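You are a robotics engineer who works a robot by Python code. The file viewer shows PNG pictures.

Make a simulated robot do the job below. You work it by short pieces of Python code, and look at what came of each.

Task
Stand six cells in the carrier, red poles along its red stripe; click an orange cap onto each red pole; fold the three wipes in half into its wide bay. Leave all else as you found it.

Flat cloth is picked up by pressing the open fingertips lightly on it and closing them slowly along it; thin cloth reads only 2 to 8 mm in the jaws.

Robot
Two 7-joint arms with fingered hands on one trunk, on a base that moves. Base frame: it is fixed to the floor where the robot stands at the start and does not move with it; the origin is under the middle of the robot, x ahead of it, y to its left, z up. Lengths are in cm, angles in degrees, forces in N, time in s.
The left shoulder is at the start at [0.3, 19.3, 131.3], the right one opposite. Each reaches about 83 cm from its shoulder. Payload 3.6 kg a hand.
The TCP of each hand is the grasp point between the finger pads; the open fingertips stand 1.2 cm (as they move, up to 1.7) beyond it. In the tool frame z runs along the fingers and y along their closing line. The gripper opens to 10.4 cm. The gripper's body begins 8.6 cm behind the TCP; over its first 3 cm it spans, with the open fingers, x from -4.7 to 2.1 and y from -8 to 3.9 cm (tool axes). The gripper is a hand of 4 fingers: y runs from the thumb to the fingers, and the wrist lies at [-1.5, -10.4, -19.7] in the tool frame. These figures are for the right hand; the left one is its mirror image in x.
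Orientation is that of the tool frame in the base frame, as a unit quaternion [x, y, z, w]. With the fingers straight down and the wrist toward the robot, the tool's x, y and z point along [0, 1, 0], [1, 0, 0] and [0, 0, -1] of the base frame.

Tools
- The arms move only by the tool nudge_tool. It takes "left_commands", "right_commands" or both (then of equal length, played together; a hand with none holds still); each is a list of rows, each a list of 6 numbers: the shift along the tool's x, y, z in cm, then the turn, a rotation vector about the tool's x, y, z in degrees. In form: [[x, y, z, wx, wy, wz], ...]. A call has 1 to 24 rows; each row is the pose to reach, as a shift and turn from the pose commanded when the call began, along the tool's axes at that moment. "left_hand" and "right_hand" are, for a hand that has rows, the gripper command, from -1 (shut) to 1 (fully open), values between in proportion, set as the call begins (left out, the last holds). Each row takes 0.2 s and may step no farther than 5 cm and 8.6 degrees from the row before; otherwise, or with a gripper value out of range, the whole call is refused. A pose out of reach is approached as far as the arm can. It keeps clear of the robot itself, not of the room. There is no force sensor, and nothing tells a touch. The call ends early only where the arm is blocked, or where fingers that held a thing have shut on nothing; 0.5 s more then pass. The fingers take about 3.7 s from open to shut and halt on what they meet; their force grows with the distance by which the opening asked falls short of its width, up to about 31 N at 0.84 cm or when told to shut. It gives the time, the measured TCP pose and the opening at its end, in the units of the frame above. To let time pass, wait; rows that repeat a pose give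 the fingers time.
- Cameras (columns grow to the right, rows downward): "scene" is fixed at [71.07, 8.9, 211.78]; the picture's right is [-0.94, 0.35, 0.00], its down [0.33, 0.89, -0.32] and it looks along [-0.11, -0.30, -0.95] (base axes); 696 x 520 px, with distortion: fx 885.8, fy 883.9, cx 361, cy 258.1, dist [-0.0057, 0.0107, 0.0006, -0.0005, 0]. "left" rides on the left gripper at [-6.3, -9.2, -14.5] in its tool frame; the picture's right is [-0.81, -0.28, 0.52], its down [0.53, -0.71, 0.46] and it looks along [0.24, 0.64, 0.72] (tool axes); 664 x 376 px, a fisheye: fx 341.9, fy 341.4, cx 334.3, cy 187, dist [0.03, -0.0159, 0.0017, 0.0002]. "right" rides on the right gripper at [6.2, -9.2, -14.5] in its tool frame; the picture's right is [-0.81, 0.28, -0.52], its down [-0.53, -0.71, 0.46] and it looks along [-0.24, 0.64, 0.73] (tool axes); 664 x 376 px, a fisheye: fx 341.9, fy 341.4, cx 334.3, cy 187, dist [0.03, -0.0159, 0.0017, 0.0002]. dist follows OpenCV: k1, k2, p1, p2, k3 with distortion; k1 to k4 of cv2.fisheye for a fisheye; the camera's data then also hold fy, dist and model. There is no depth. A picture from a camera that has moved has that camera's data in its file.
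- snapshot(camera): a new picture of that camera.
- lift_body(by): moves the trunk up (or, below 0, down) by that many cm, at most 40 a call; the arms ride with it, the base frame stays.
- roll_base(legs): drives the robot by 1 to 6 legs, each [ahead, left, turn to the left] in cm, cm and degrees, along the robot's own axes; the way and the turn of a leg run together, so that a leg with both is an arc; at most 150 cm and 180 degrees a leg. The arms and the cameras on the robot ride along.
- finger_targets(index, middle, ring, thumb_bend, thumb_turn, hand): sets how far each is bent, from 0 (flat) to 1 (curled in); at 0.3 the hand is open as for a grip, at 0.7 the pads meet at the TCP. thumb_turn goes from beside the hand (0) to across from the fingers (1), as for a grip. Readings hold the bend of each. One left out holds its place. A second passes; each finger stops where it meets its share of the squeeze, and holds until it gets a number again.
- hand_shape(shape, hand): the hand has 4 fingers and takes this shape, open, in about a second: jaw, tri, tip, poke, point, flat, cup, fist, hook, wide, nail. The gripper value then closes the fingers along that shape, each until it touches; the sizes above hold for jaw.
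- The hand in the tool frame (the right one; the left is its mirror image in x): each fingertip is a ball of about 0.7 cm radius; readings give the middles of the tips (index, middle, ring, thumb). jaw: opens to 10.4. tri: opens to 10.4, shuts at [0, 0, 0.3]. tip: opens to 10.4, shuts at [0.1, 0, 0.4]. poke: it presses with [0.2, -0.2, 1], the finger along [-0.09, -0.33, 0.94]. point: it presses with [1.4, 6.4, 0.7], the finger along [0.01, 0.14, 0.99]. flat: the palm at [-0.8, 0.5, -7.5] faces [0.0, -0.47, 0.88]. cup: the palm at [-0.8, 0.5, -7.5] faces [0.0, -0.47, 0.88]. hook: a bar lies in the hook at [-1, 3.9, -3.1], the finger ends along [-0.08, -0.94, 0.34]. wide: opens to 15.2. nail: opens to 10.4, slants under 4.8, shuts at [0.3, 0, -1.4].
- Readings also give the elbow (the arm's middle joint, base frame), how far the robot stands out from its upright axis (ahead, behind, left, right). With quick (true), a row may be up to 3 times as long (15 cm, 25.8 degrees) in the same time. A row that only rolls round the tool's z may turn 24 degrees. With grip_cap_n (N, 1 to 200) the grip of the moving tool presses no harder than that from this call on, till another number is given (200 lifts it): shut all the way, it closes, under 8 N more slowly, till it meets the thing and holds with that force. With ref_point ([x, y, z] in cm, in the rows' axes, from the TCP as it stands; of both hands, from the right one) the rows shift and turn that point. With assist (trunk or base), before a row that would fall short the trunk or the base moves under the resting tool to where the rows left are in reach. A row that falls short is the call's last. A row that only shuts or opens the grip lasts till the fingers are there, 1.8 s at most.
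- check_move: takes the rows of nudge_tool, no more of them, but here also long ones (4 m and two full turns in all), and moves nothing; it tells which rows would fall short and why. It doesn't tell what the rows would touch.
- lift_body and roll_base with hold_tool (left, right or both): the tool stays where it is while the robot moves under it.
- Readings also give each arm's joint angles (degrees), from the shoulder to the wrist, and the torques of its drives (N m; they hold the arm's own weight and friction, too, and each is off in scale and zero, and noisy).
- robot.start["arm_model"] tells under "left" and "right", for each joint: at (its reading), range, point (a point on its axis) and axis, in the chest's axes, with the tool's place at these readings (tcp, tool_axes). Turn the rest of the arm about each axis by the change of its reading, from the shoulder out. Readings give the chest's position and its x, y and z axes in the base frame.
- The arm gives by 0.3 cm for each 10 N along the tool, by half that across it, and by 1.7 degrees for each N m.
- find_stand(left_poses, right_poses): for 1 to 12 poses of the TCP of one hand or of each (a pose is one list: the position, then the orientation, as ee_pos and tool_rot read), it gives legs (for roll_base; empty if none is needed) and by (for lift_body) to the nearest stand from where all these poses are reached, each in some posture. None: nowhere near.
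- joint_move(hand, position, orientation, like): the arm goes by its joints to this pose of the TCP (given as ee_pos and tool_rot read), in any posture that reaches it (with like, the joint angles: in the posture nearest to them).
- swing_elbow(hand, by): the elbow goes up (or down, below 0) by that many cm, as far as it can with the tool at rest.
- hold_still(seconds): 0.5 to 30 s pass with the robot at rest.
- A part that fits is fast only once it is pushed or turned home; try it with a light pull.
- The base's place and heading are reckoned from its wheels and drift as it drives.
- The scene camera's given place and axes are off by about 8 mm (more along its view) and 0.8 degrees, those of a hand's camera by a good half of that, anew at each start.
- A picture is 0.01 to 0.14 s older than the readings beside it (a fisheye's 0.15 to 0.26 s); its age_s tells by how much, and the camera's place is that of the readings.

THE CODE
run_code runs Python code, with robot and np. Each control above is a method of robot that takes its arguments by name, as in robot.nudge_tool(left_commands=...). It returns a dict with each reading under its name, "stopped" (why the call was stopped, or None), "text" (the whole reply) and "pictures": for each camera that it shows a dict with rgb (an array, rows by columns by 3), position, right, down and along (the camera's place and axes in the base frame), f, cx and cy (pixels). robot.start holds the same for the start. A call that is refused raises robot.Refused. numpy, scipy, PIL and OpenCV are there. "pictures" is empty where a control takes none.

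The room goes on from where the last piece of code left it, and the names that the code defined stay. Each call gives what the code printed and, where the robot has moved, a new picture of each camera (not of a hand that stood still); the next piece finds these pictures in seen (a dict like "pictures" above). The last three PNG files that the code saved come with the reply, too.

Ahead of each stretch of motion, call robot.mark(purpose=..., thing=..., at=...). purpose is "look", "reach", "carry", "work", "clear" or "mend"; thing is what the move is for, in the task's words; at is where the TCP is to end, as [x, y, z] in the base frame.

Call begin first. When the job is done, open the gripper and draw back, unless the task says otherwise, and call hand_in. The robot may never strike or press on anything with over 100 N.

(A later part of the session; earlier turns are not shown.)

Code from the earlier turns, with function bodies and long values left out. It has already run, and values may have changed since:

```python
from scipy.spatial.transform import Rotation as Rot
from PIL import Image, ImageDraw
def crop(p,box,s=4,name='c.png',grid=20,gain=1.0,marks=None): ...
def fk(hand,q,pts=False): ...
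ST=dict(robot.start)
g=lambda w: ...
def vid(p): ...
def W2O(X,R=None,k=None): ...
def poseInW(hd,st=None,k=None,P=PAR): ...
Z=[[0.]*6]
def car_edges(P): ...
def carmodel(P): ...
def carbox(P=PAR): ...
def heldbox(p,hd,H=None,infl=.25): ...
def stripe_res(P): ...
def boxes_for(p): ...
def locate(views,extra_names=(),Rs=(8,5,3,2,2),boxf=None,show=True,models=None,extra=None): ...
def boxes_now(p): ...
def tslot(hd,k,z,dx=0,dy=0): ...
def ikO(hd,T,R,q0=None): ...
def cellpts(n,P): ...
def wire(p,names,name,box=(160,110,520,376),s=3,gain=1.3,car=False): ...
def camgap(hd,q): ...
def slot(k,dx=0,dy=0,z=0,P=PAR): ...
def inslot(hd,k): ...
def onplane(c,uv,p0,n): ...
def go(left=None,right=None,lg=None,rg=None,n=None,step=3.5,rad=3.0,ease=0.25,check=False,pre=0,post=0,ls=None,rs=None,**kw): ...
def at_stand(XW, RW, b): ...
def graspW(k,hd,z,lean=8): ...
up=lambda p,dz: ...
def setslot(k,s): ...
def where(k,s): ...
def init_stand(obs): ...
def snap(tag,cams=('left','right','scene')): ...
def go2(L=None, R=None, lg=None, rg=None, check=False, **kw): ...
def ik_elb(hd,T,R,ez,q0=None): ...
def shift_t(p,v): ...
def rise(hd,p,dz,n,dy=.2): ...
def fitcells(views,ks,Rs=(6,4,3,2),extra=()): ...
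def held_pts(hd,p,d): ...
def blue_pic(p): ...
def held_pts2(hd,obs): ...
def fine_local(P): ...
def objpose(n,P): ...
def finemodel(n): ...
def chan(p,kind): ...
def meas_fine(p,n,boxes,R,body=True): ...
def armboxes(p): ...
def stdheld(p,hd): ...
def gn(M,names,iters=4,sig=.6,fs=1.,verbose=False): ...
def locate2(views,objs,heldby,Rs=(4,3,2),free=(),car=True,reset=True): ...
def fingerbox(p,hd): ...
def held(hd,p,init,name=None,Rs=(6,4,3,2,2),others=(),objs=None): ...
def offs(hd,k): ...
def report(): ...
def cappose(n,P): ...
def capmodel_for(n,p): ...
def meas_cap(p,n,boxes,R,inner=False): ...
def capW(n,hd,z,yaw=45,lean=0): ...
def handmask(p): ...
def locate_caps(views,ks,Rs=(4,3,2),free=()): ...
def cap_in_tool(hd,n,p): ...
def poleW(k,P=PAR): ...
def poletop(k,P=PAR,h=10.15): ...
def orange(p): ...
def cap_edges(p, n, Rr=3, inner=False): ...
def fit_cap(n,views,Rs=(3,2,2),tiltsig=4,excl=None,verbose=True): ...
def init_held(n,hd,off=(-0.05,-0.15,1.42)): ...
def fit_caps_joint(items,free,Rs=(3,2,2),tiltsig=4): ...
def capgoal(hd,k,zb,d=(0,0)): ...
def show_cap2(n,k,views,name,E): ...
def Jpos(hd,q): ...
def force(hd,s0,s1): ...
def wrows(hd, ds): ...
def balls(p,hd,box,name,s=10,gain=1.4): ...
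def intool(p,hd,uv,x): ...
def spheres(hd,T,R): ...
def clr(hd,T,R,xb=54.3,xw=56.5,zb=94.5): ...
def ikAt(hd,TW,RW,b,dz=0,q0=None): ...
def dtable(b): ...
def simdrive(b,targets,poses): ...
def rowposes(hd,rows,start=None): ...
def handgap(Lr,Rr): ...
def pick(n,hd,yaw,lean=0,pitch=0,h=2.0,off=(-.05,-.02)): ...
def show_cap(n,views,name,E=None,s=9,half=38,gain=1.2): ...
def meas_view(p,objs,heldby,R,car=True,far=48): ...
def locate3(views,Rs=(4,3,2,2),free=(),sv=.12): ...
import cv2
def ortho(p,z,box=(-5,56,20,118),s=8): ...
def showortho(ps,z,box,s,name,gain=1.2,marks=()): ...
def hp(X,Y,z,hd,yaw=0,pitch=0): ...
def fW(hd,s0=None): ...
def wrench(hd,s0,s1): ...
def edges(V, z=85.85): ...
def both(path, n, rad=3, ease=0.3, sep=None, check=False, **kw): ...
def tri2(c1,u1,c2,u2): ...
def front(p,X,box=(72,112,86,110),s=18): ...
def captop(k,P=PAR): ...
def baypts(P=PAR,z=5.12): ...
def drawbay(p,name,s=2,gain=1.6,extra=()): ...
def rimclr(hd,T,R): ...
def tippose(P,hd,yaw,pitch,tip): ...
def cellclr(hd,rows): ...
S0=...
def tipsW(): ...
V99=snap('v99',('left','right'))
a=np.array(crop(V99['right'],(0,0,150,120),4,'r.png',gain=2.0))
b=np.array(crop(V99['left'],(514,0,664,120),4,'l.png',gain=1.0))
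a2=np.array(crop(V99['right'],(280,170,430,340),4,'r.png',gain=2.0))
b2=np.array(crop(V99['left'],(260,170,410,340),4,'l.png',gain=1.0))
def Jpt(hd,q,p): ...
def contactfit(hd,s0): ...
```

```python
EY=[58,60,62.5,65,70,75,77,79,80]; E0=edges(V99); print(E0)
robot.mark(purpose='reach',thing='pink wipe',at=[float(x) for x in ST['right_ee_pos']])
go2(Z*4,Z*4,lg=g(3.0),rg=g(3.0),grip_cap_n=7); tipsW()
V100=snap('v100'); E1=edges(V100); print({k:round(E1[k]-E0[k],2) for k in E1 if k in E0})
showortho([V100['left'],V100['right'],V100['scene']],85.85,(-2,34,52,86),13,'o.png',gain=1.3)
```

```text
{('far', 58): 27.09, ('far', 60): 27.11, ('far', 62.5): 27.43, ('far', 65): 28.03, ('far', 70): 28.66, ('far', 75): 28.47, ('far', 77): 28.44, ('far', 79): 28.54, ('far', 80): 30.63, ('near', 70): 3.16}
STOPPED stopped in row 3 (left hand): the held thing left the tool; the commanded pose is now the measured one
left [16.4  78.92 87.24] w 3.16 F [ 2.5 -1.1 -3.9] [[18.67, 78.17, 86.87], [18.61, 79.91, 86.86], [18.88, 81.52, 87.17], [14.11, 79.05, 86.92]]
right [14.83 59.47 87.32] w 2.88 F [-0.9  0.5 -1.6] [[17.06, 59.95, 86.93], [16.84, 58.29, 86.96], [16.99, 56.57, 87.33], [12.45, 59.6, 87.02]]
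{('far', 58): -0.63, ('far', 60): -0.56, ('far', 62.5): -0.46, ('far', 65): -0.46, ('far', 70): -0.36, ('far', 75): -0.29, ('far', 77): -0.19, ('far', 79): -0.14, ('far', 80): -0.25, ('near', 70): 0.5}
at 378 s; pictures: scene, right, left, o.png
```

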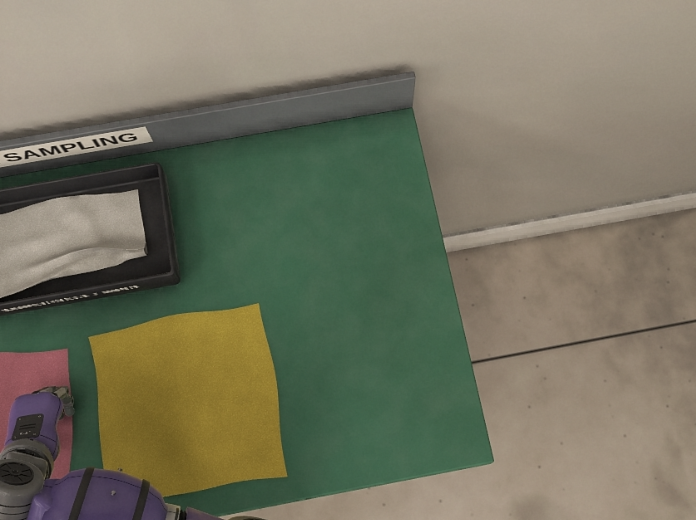

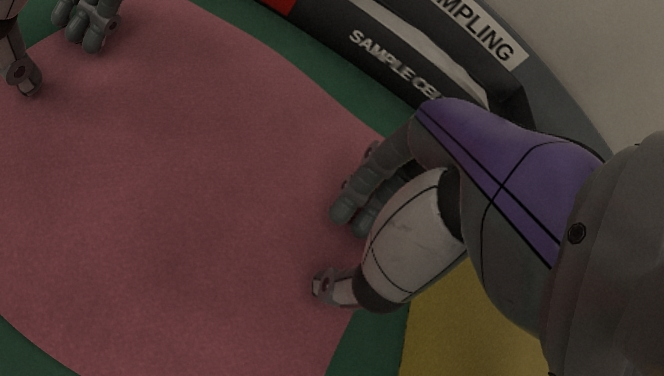

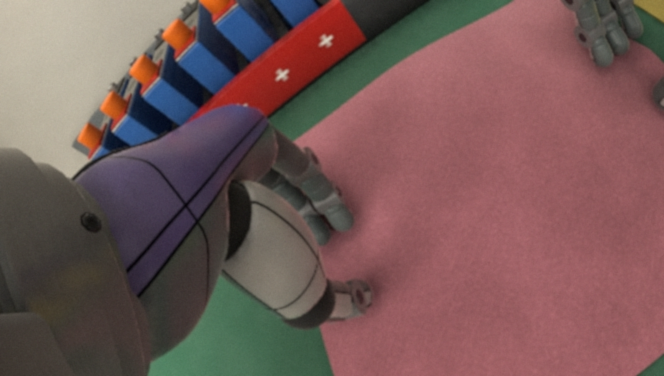

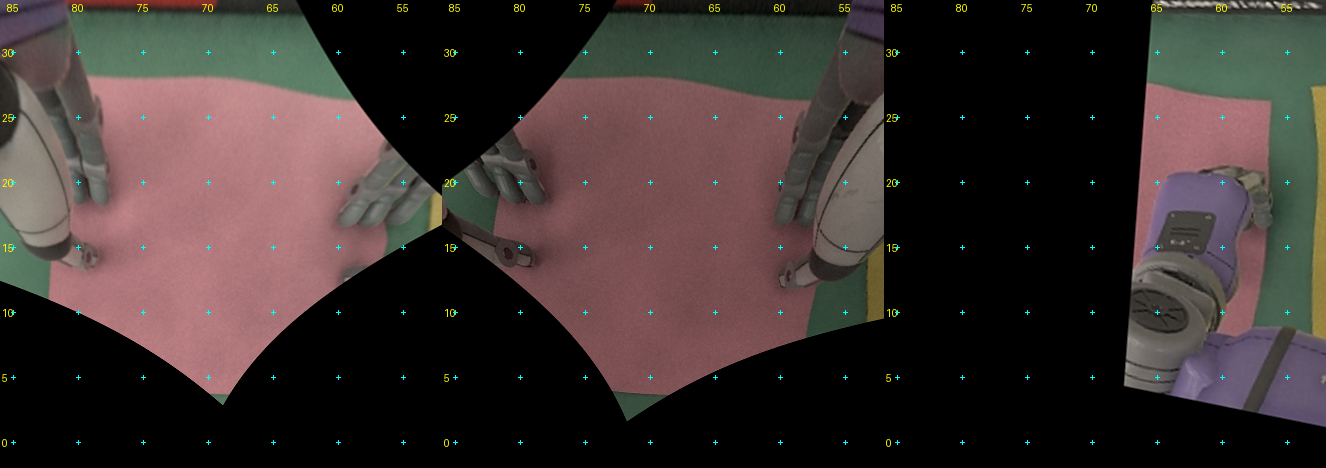

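```python
go2([[0,0,.22,2,0,0]],[[0,0,.17,.5,0,0]]); tipsW()
go2(Z*8,Z*8,lg=-1,rg=-1,grip_cap_n=7); tipsW()
V101=snap('v101'); E1=edges(V101); print({k:round(E1[k]-E0[k],2) for k in E1 if k in E0})
showortho([V101['left'],V101['right'],V101['scene']],85.85,(-2,34,52,86),13,'o.png',gain=1.3)
```

```text
left [16.46 78.94 87.25] w 3.12 F [ 2.8 -1.2 -6.9] [[18.47, 78.19, 86.74], [18.66, 79.92, 86.81], [18.93, 81.53, 87.11], [14.16, 79.07, 87.0]]
right [14.81 59.47 87.25] w 3.04 F [ 0.7  1.7 -4.9] [[17.04, 59.95, 86.84], [16.78, 58.25, 87.02], [16.97, 56.56, 87.23], [12.64, 59.65, 86.91]]
left [16.45 78.93 87.19] w 0.84 F [ 0.2 -0.3 -4.8] [[17.66, 78.21, 86.89], [18.4, 79.91, 86.88], [17.82, 81.55, 87.13], [16.62, 78.96, 87.23]]
right [14.77 59.49 87.24] w 0.0 F [ 2.1  1.4 -4.9] [[15.72, 60.22, 86.82], [14.77, 58.38, 86.8], [14.61, 56.78, 87.32], [14.8, 59.41, 86.96]]
{('far', 58): -0.63, ('far', 60): -0.56, ('far', 62.5): -0.46, ('far', 65): -0.46, ('far', 70): -0.38, ('far', 75): -0.29, ('far', 77): -0.24, ('far', 79): -0.19, ('far', 80): -0.68, ('near', 70): 0.46}
at 383 s; pictures: scene, right, left, o.png
```

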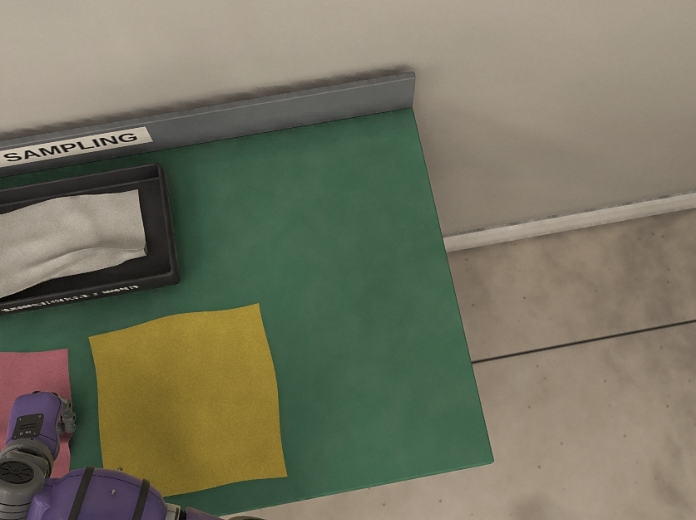

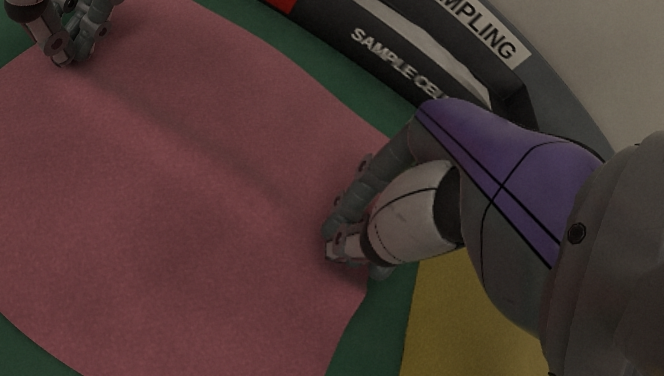

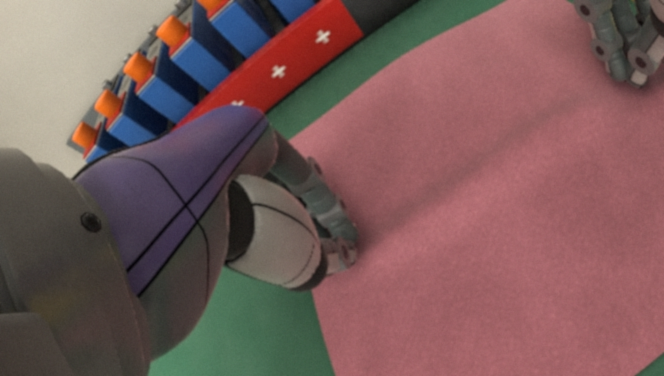

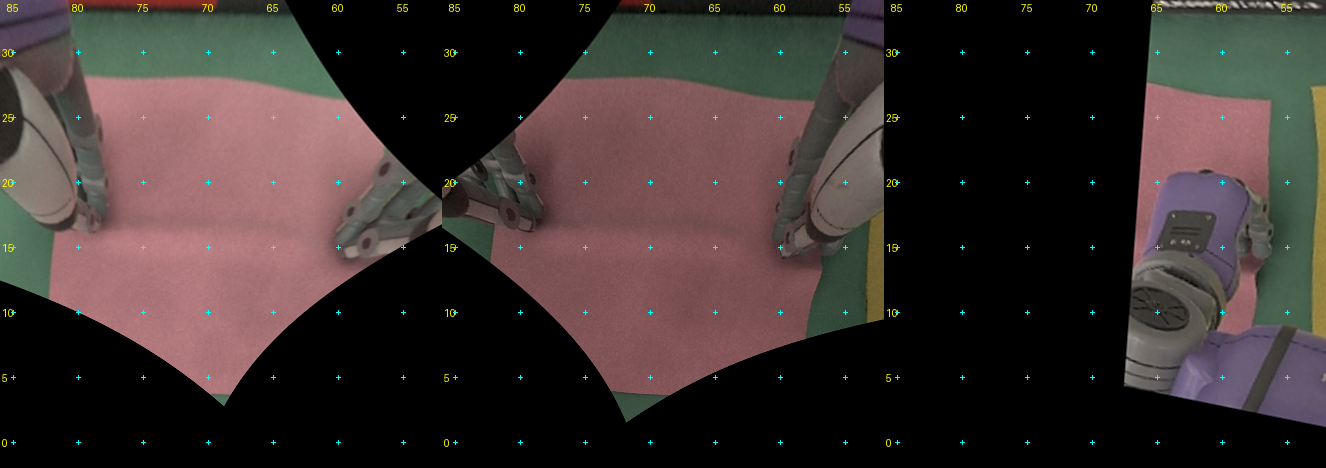

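```python
robot.mark(purpose='mend',thing='pink wipe',at=[float(x) for x in ST['right_ee_pos']])
def uprows(dr): return [[0,0,-.6,dr*.5,0,0],[0,0,-.9,dr,0,0]]+[[0,0,-1.0,dr,0,0]]*5+[[0,0,-.7,dr,0,0],[0,0,-.45,dr,0,0]]
go2(uprows(-1.0),uprows(-.2),lg=g(5.3),rg=g(5.3),grip_cap_n=15); S0=dict(ST); tipsW()
V102=snap('v102'); E1=edges(V102); print({k:round(E1[k]-E0[k],2) for k in E1 if k in E0})
crop(V102['left'],(0,0,664,376),2,'l.png',gain=1.0);crop(V102['right'],(0,0,664,376),2,'r.png',gain=1.8)
```

```text
left [16.45 78.91 87.58] w 5.2 F [0. 0. 0.] [[19.65, 78.1, 87.17], [19.9, 79.79, 87.17], [20.03, 81.39, 87.48], [13.05, 79.14, 87.32]]
right [14.83 59.47 87.66] w 5.28 F [0. 0. 0.] [[18.26, 59.83, 87.24], [18.09, 58.18, 87.14], [18.08, 56.52, 87.59], [11.33, 59.65, 87.37]]
{('far', 58): -1.22, ('far', 60): -1.89, ('far', 62.5): -1.48, ('far', 65): -1.28, ('far', 70): -0.97, ('far', 75): -0.49, ('far', 77): -0.21, ('far', 79): 0.05, ('far', 80): 0.19, ('near', 70): 0.46}
at 386 s; pictures: scene, right, left, l.png, r.png
```

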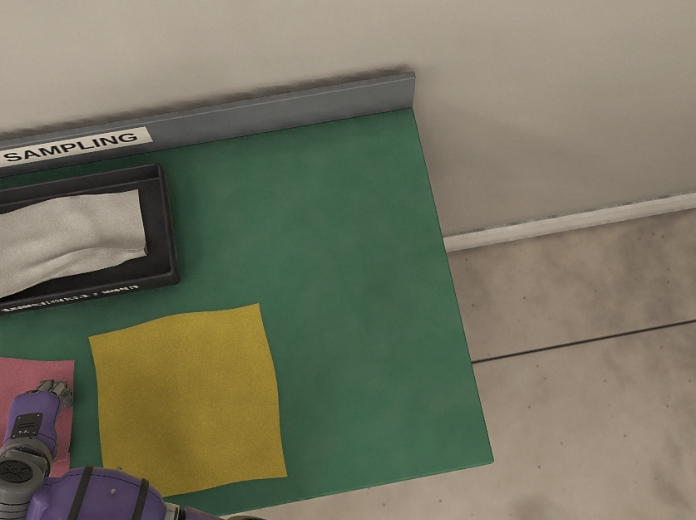

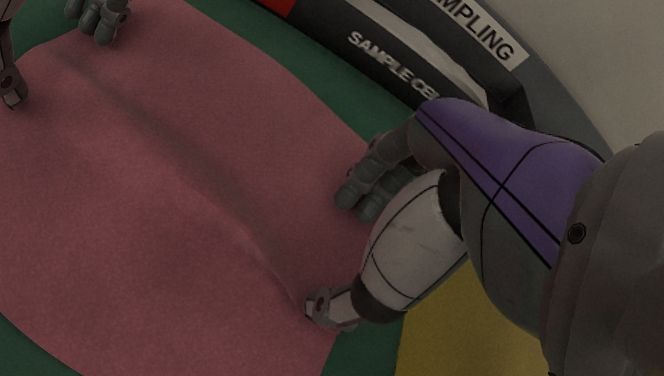

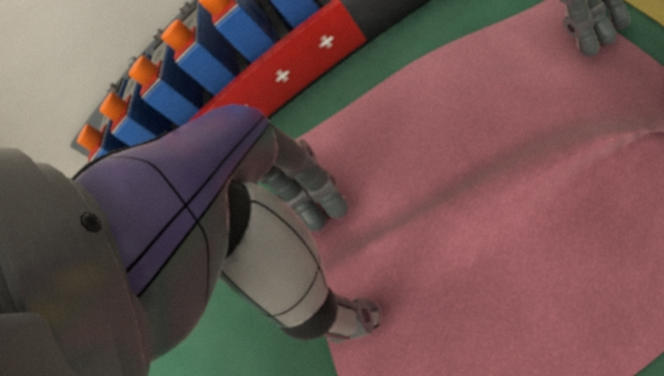

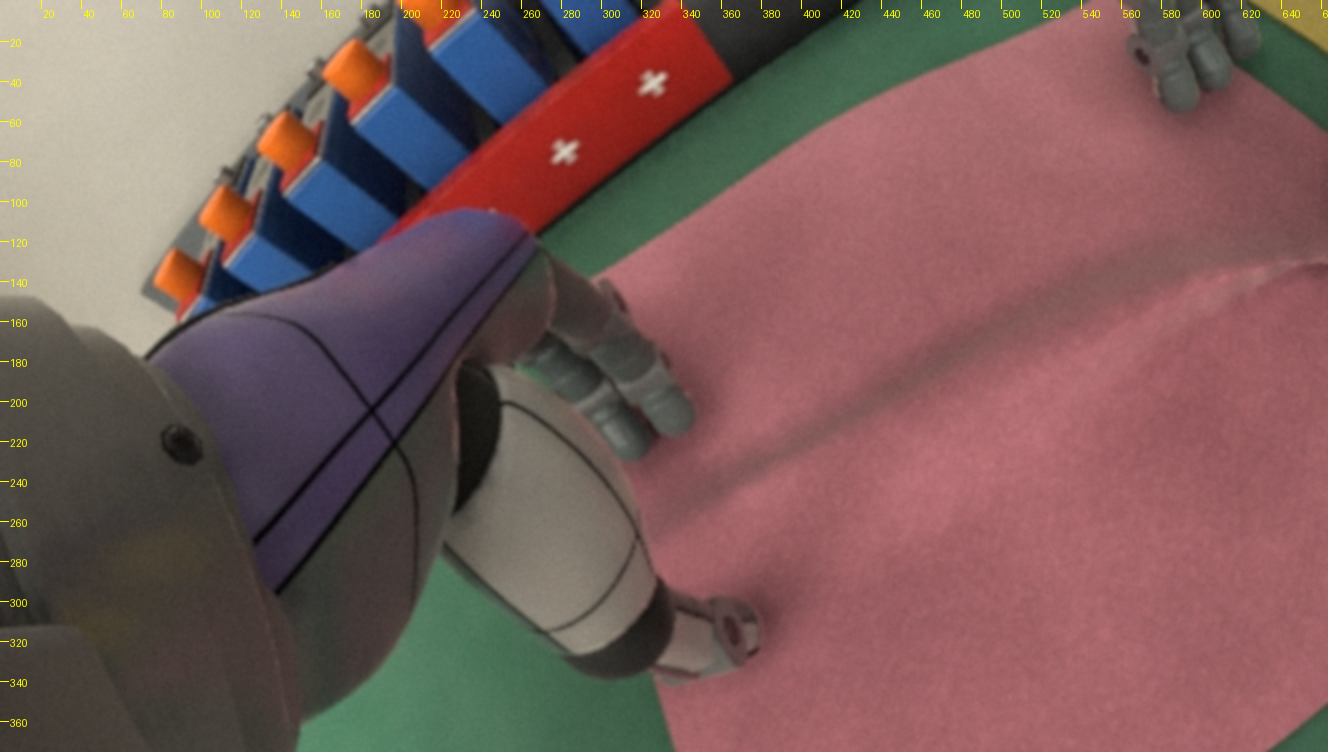

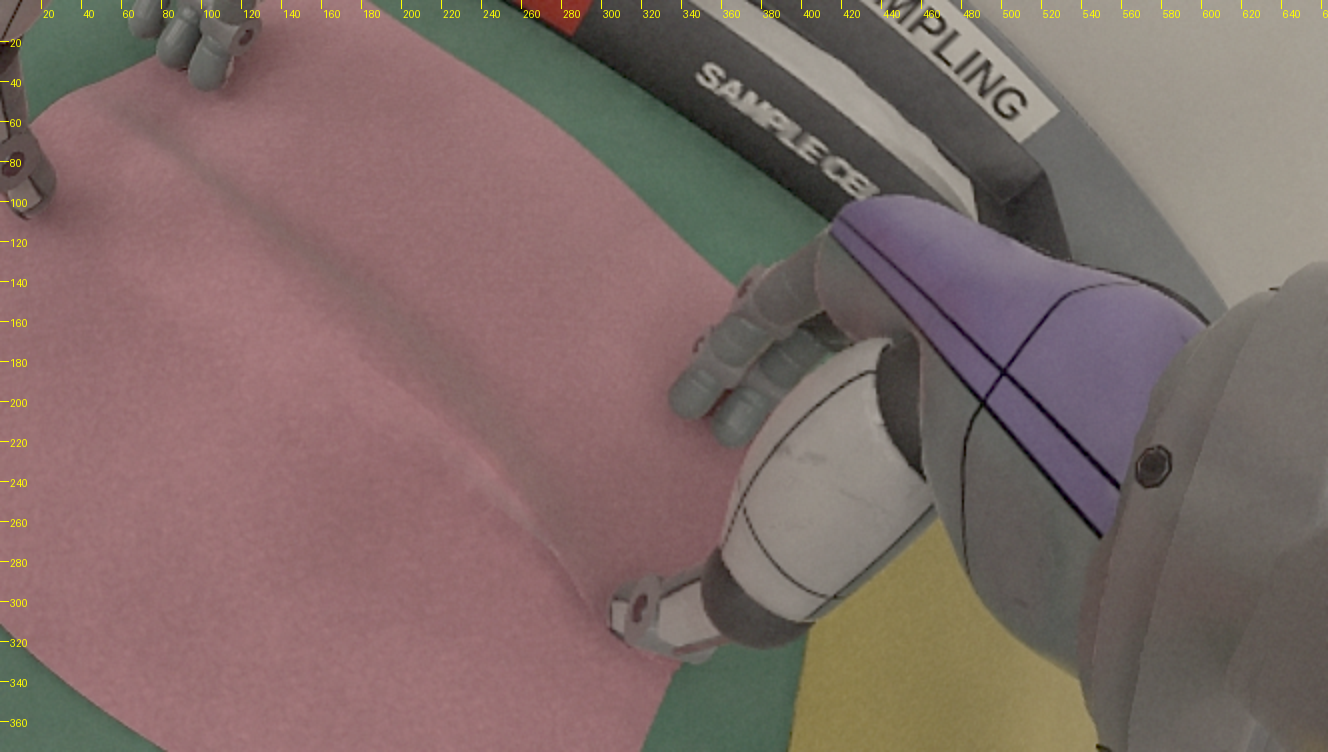

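```python
showortho([V102['left'],V102['right'],V102['scene']],85.85,(-2,32,52,86),13,'o.png',gain=1.3)
print(E1)
def enh(p,box,s,ch=0):
    x0,y0,x1,y1=box; a=cv2.GaussianBlur(p['rgb'][y0:y1,x0:x1].astype(np.float32),(0,0),1.0); a=cv2.resize(a,None,fx=s,fy=s,interpolation=cv2.INTER_CUBIC)
    m=a[...,0]>a[...,1]*1.15; lo,hi=np.percentile(a[...,0][m],[.5,99.5]); return (np.clip((a-lo*a[m].mean(0)/a[m].mean(0)[0]*.8)/(hi-lo*.8),0,1)*255).astype(np.uint8)
Image.fromarray(enh(V102['right'],(0,0,440,376),3)).save('r.png')
Image.fromarray(enh(V102['left'],(260,0,664,376),3)).save('l.png')
```

```text
{('far', 58): 25.87, ('far', 60): 25.22, ('far', 62.5): 25.95, ('far', 65): 26.75, ('far', 70): 27.69, ('far', 75): 27.98, ('far', 77): 28.23, ('far', 79): 28.59, ('far', 80): 30.82, ('near', 58): 8.13, ('near', 70): 3.62}
at 386 s; pictures: o.png, r.png, l.png
```

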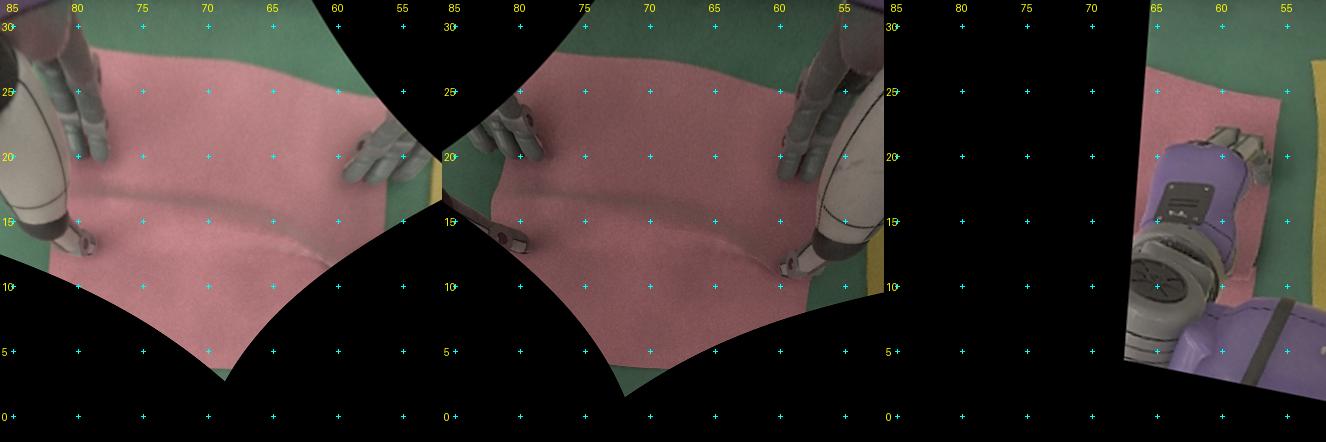

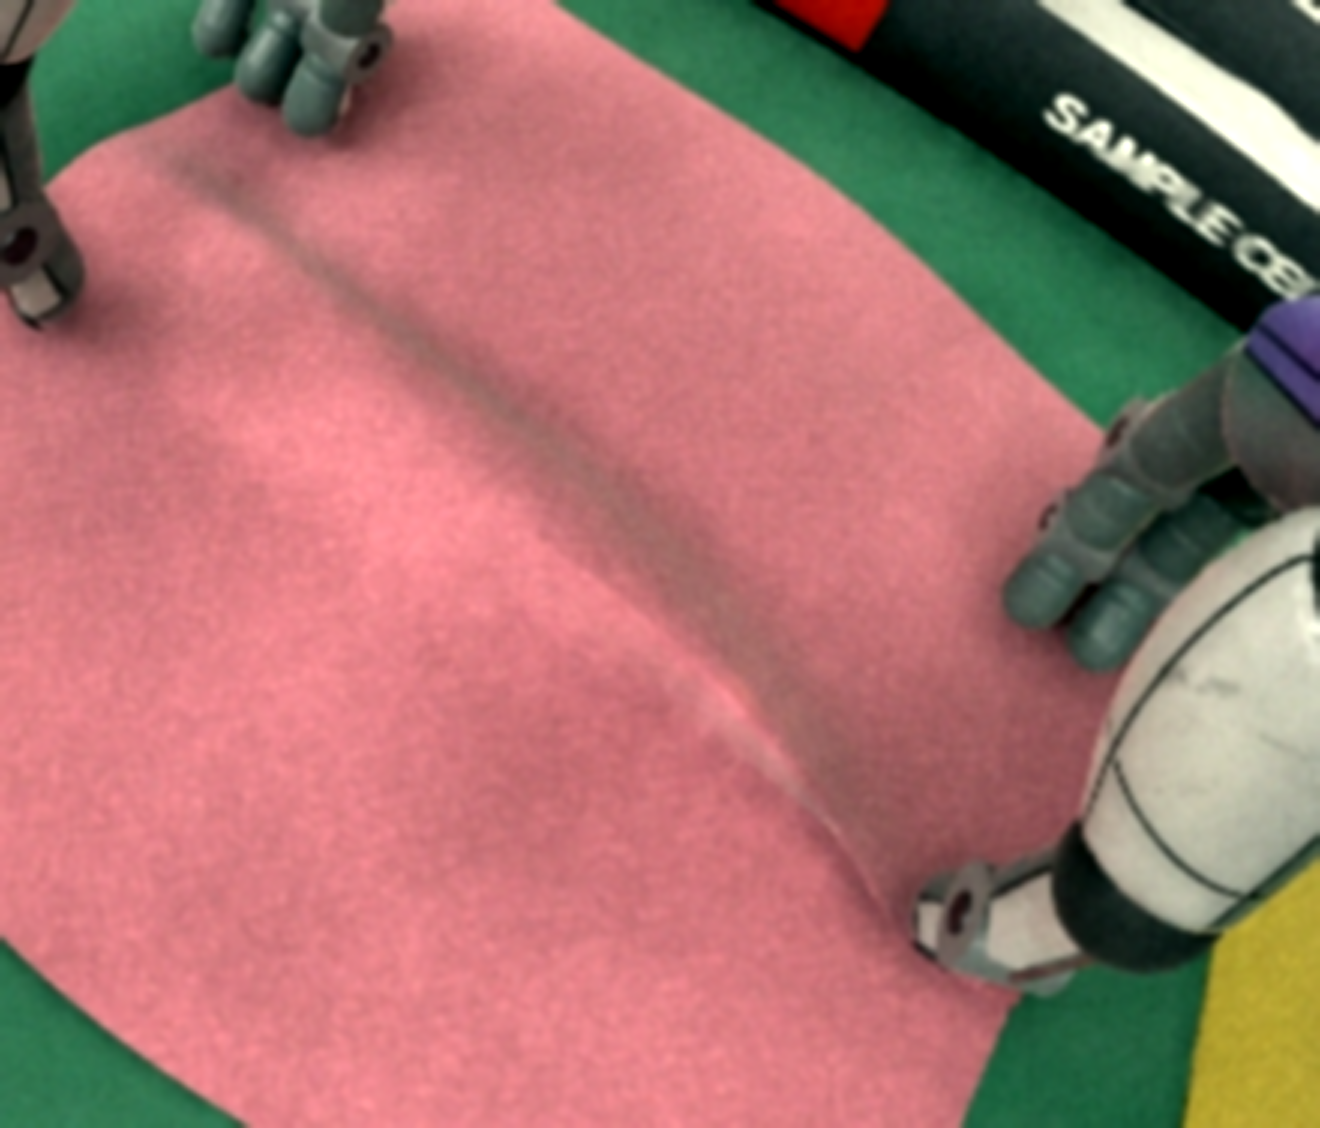

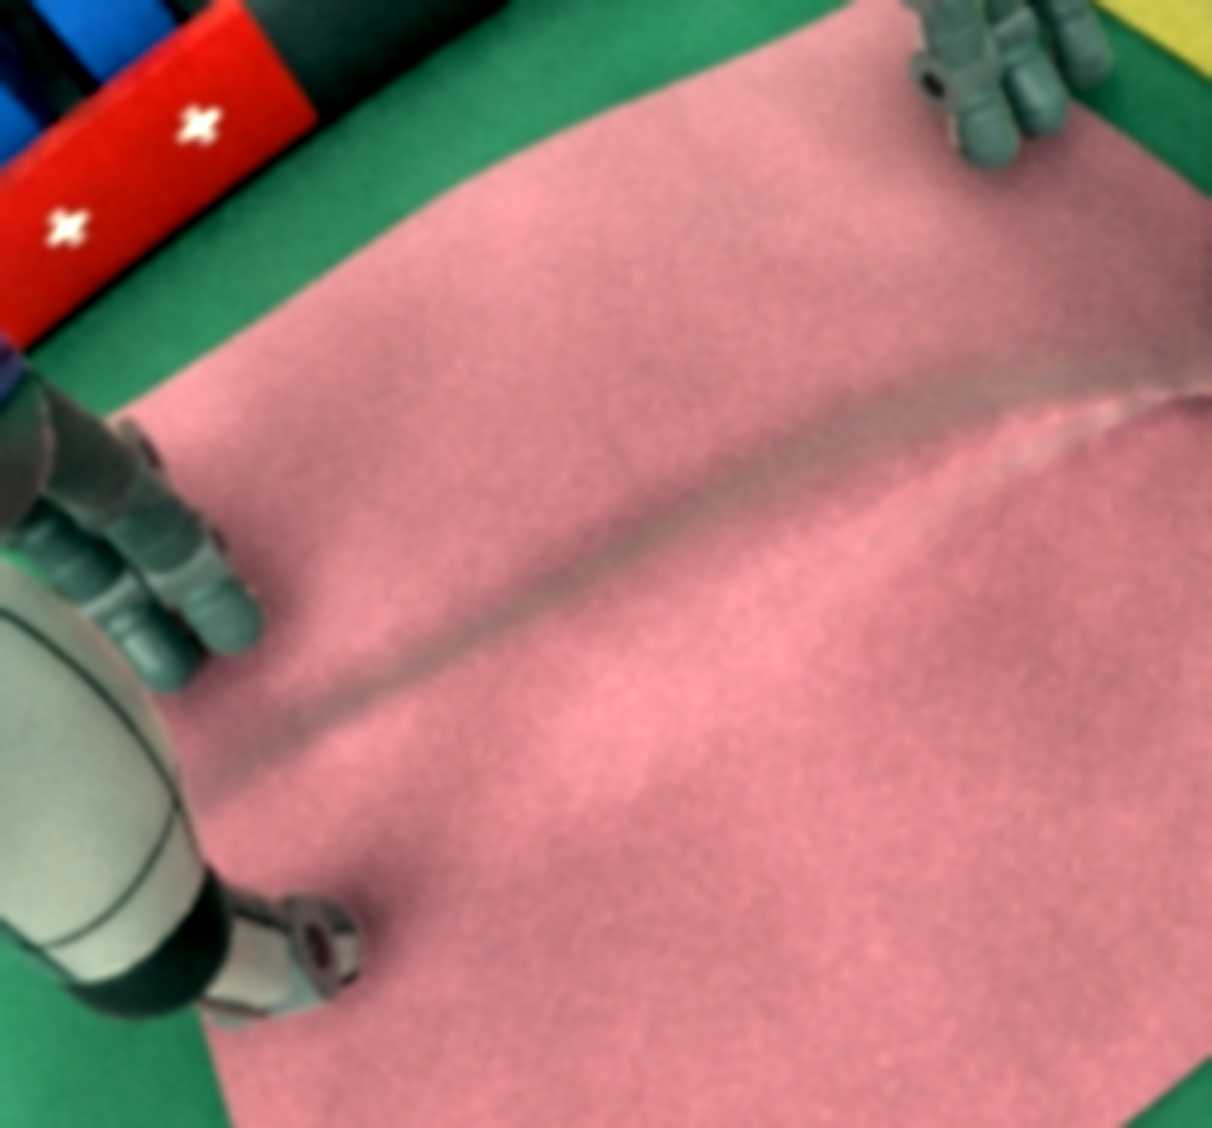

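```python
tp=np.array([-0.25,3.36,0.46]); T,R=poseInW('right'); P=T+R@tp; print(P.round(2))
def rowto(hd,TW,RW):
    T,R=poseInW(hd); return [float(x) for x in np.r_[R.T@(TW-T),np.degrees(Rot.from_matrix(R.T@RW).as_rotvec())]]
seq=[((0,0,87.2),4),((0,0,87.1),8),((0,0,86.9),10),((0,0,86.78),10)]+[((2.3*k/7,.15*k/7,86.78),10) for k in range(1,8)]+[((2.3,.15,87.4),10),((2.2,.15,88.3),8),((1.7,.1,89.0),5)]
Rr=[rowto('right',*tippose((P[0]+d[0],P[1]+d[1],d[2]),'right',-3.6,p_,tp)) for d,p_ in seq]
if go2(None,Rr,check=True):
    robot.mark(purpose='mend',thing='pink wipe',at=[float(x) for x in W2O(T+[2,0,1.5])])
    go2(None,Rr); tipsW()
    V103=snap('v103'); E1=edges(V103); print(E1); print({k:round(E1[k]-E0[k],2) for k in E1 if k in E0})
    showortho([V103['left'],V103['right'],V103['scene']],85.85,(-2,32,52,86),13,'o.png',gain=1.3)
    Image.fromarray(enh(V103['right'],(0,0,440,376),3)).save('r.png')
```

```text
[18.16 59.03 87.17]
14 rows: every row is in reach
left [16.45 78.91 87.57] w 5.2 F [ 1.3 -1.4 -3.1] [[19.65, 78.1, 87.16], [19.9, 79.79, 87.16], [20.03, 81.39, 87.47], [13.05, 79.14, 87.31]]
right [16.57 59.65 89.79] w 5.32 F [ 0.4 -0.5  0.9] [[19.96, 59.99, 89.12], [19.84, 58.21, 89.14], [19.78, 56.67, 89.45], [13.06, 59.86, 89.76]]
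{('far', 58): 29.12, ('far', 60): 27.55, ('far', 62.5): 26.43, ('far', 65): 26.87, ('far', 70): 27.69, ('far', 75): 27.98, ('far', 77): 28.2, ('far', 79): 28.54, ('far', 80): 29.71}
{('far', 58): 2.03, ('far', 60): 0.44, ('far', 62.5): -1.0, ('far', 65): -1.16, ('far', 70): -0.97, ('far', 75): -0.49, ('far', 77): -0.24, ('far', 79): 0.0, ('far', 80): -0.92}
at 389 s; pictures: scene, right, o.png, r.png
```

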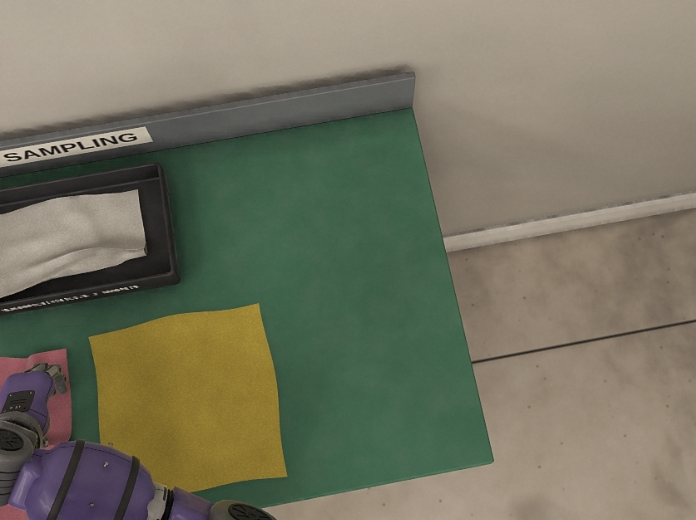

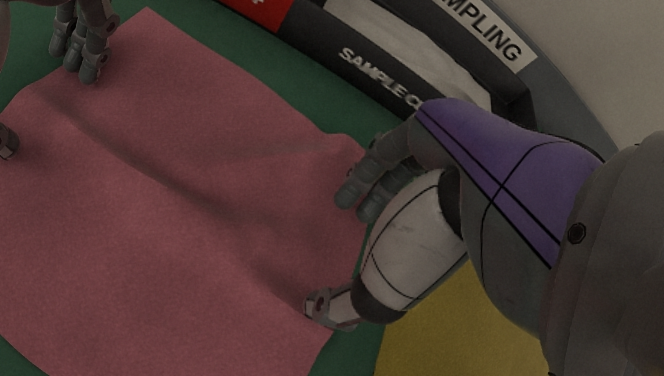

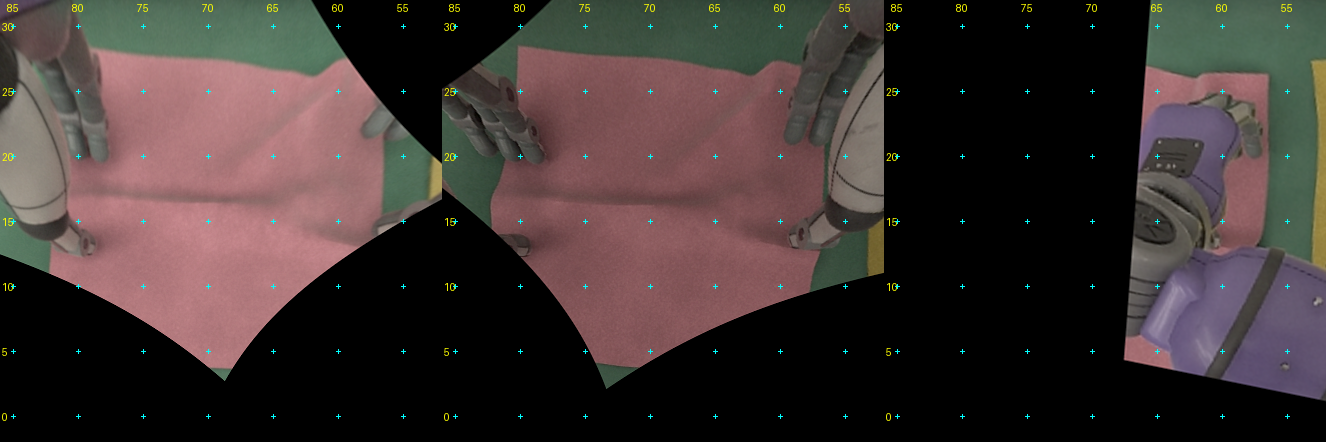

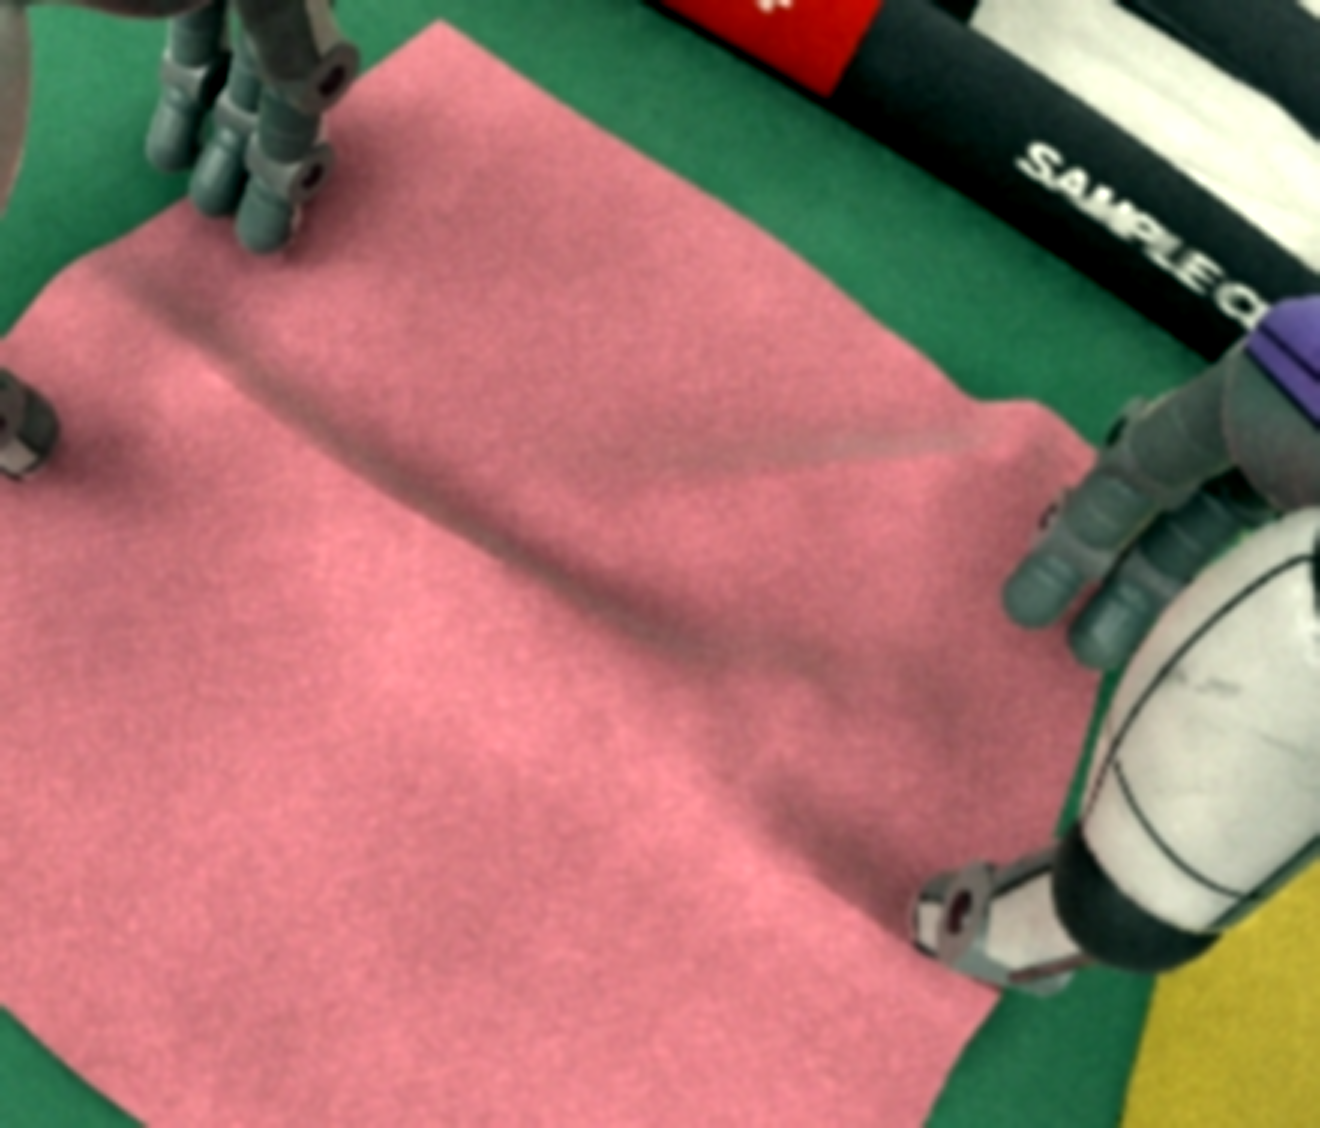

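```python
robot.mark(purpose='reach',thing='pink wipe',at=[float(x) for x in W2O([14.55,59.5,87.2])])
Rr=[rowto('right',*hp(X,59.5,z,'right',-3.6,p_)) for X,z,p_ in((16,89.7,3.5),(15.2,89.4,1.5),(14.65,88.8,.3),(14.55,88.1,.3),(14.55,87.6,.3),(14.55,87.3,.3),(14.55,87.15,.3))]
Lr=[rowto('left',*hp(16.5,78.9,z,'left',-3.6,1.4)) for z in(87.6,87.6,87.6,87.6,87.45,87.25,87.08)]
S0=dict(ST); go2(Lr,Rr,lg=g(6.1),rg=g(5.7),grip_cap_n=7); tipsW()
V104=snap('v104'); E1=edges(V104); print(E1)
showortho([V104['left'],V104['right'],V104['scene']],85.85,(-2,32,52,86),13,'o.png',gain=1.3)
```

```text
left [16.55 78.89 87.26] w 5.92 F [-1.6 -0.  -2.5] [[20.22, 78.08, 86.8], [20.29, 79.75, 86.82], [20.54, 81.4, 87.22], [12.7, 79.09, 87.04]]
right [14.52 59.45 87.25] w 5.68 F [-1.9 -0.6 -3.5] [[18.01, 59.77, 86.94], [18.06, 58.13, 86.96], [17.95, 56.48, 87.16], [10.95, 59.57, 86.98]]
{('far', 58): 27.18, ('far', 60): 28.01, ('far', 62.5): 26.43, ('far', 65): 26.82, ('far', 70): 27.67, ('far', 75): 27.94, ('far', 77): 28.2, ('far', 79): 28.64, ('far', 80): 30.92, ('near', 58): 8.09, ('near', 70): 3.62}
at 391 s; pictures: scene, right, left, o.png
```

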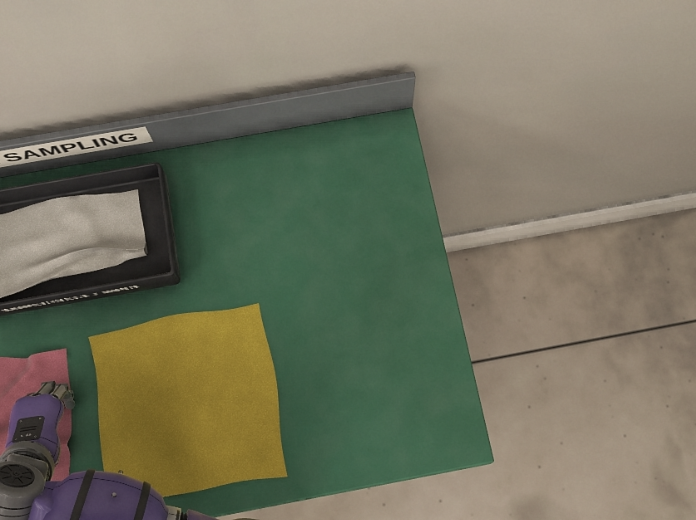

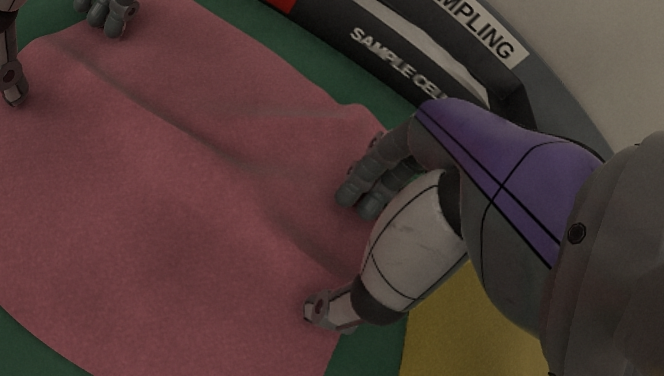

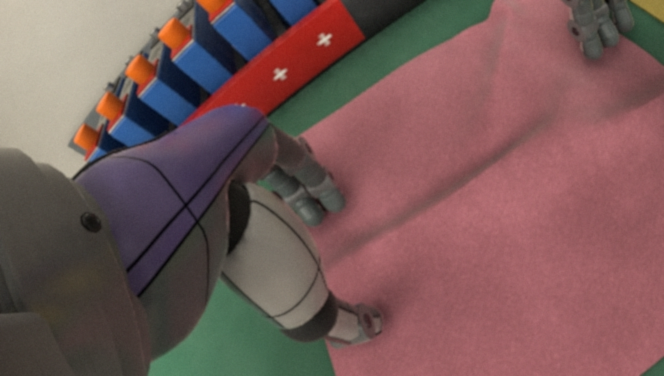

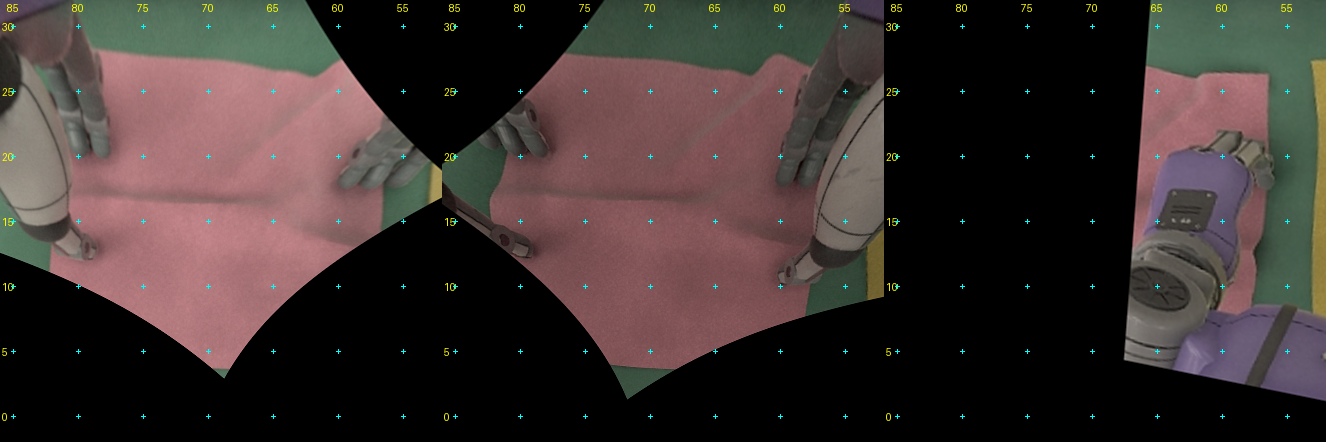

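```python
E0=E1
go2(Z*10,Z*10,lg=-1,rg=-1,grip_cap_n=7); tipsW()
V105=snap('v105'); E1=edges(V105); print({k:round(E1[k]-E0[k],2) for k in E1 if k in E0})
showortho([V105['left'],V105['right'],V105['scene']],85.85,(-2,32,52,86),13,'o.png',gain=1.3)
Image.fromarray(enh(V105['right'],(0,0,440,376),3)).save('r.png')
Image.fromarray(enh(V105['left'],(260,0,664,376),3)).save('l.png')
```

```text
left [16.58 78.86 87.2 ] w 1.56 F [-2.4  1.7 -1.9] [[18.9, 78.14, 86.87], [18.86, 79.81, 86.85], [18.81, 81.45, 87.04], [16.97, 78.69, 87.16]]
right [14.6  59.43 87.24] w 1.64 F [-3.1 -0.5 -3.8] [[14.73, 60.08, 86.99], [17.14, 58.23, 86.83], [15.41, 56.58, 87.25], [13.38, 59.55, 87.03]]
{('far', 58): -0.82, ('far', 60): -0.83, ('far', 62.5): 0.03, ('far', 65): 0.1, ('far', 70): -0.05, ('far', 75): -0.3, ('far', 77): -0.43, ('far', 79): -0.73, ('far', 80): -0.24, ('near', 58): 0.36, ('near', 70): 1.64}
at 396 s; pictures: scene, right, left, o.png, r.png, l.png
```

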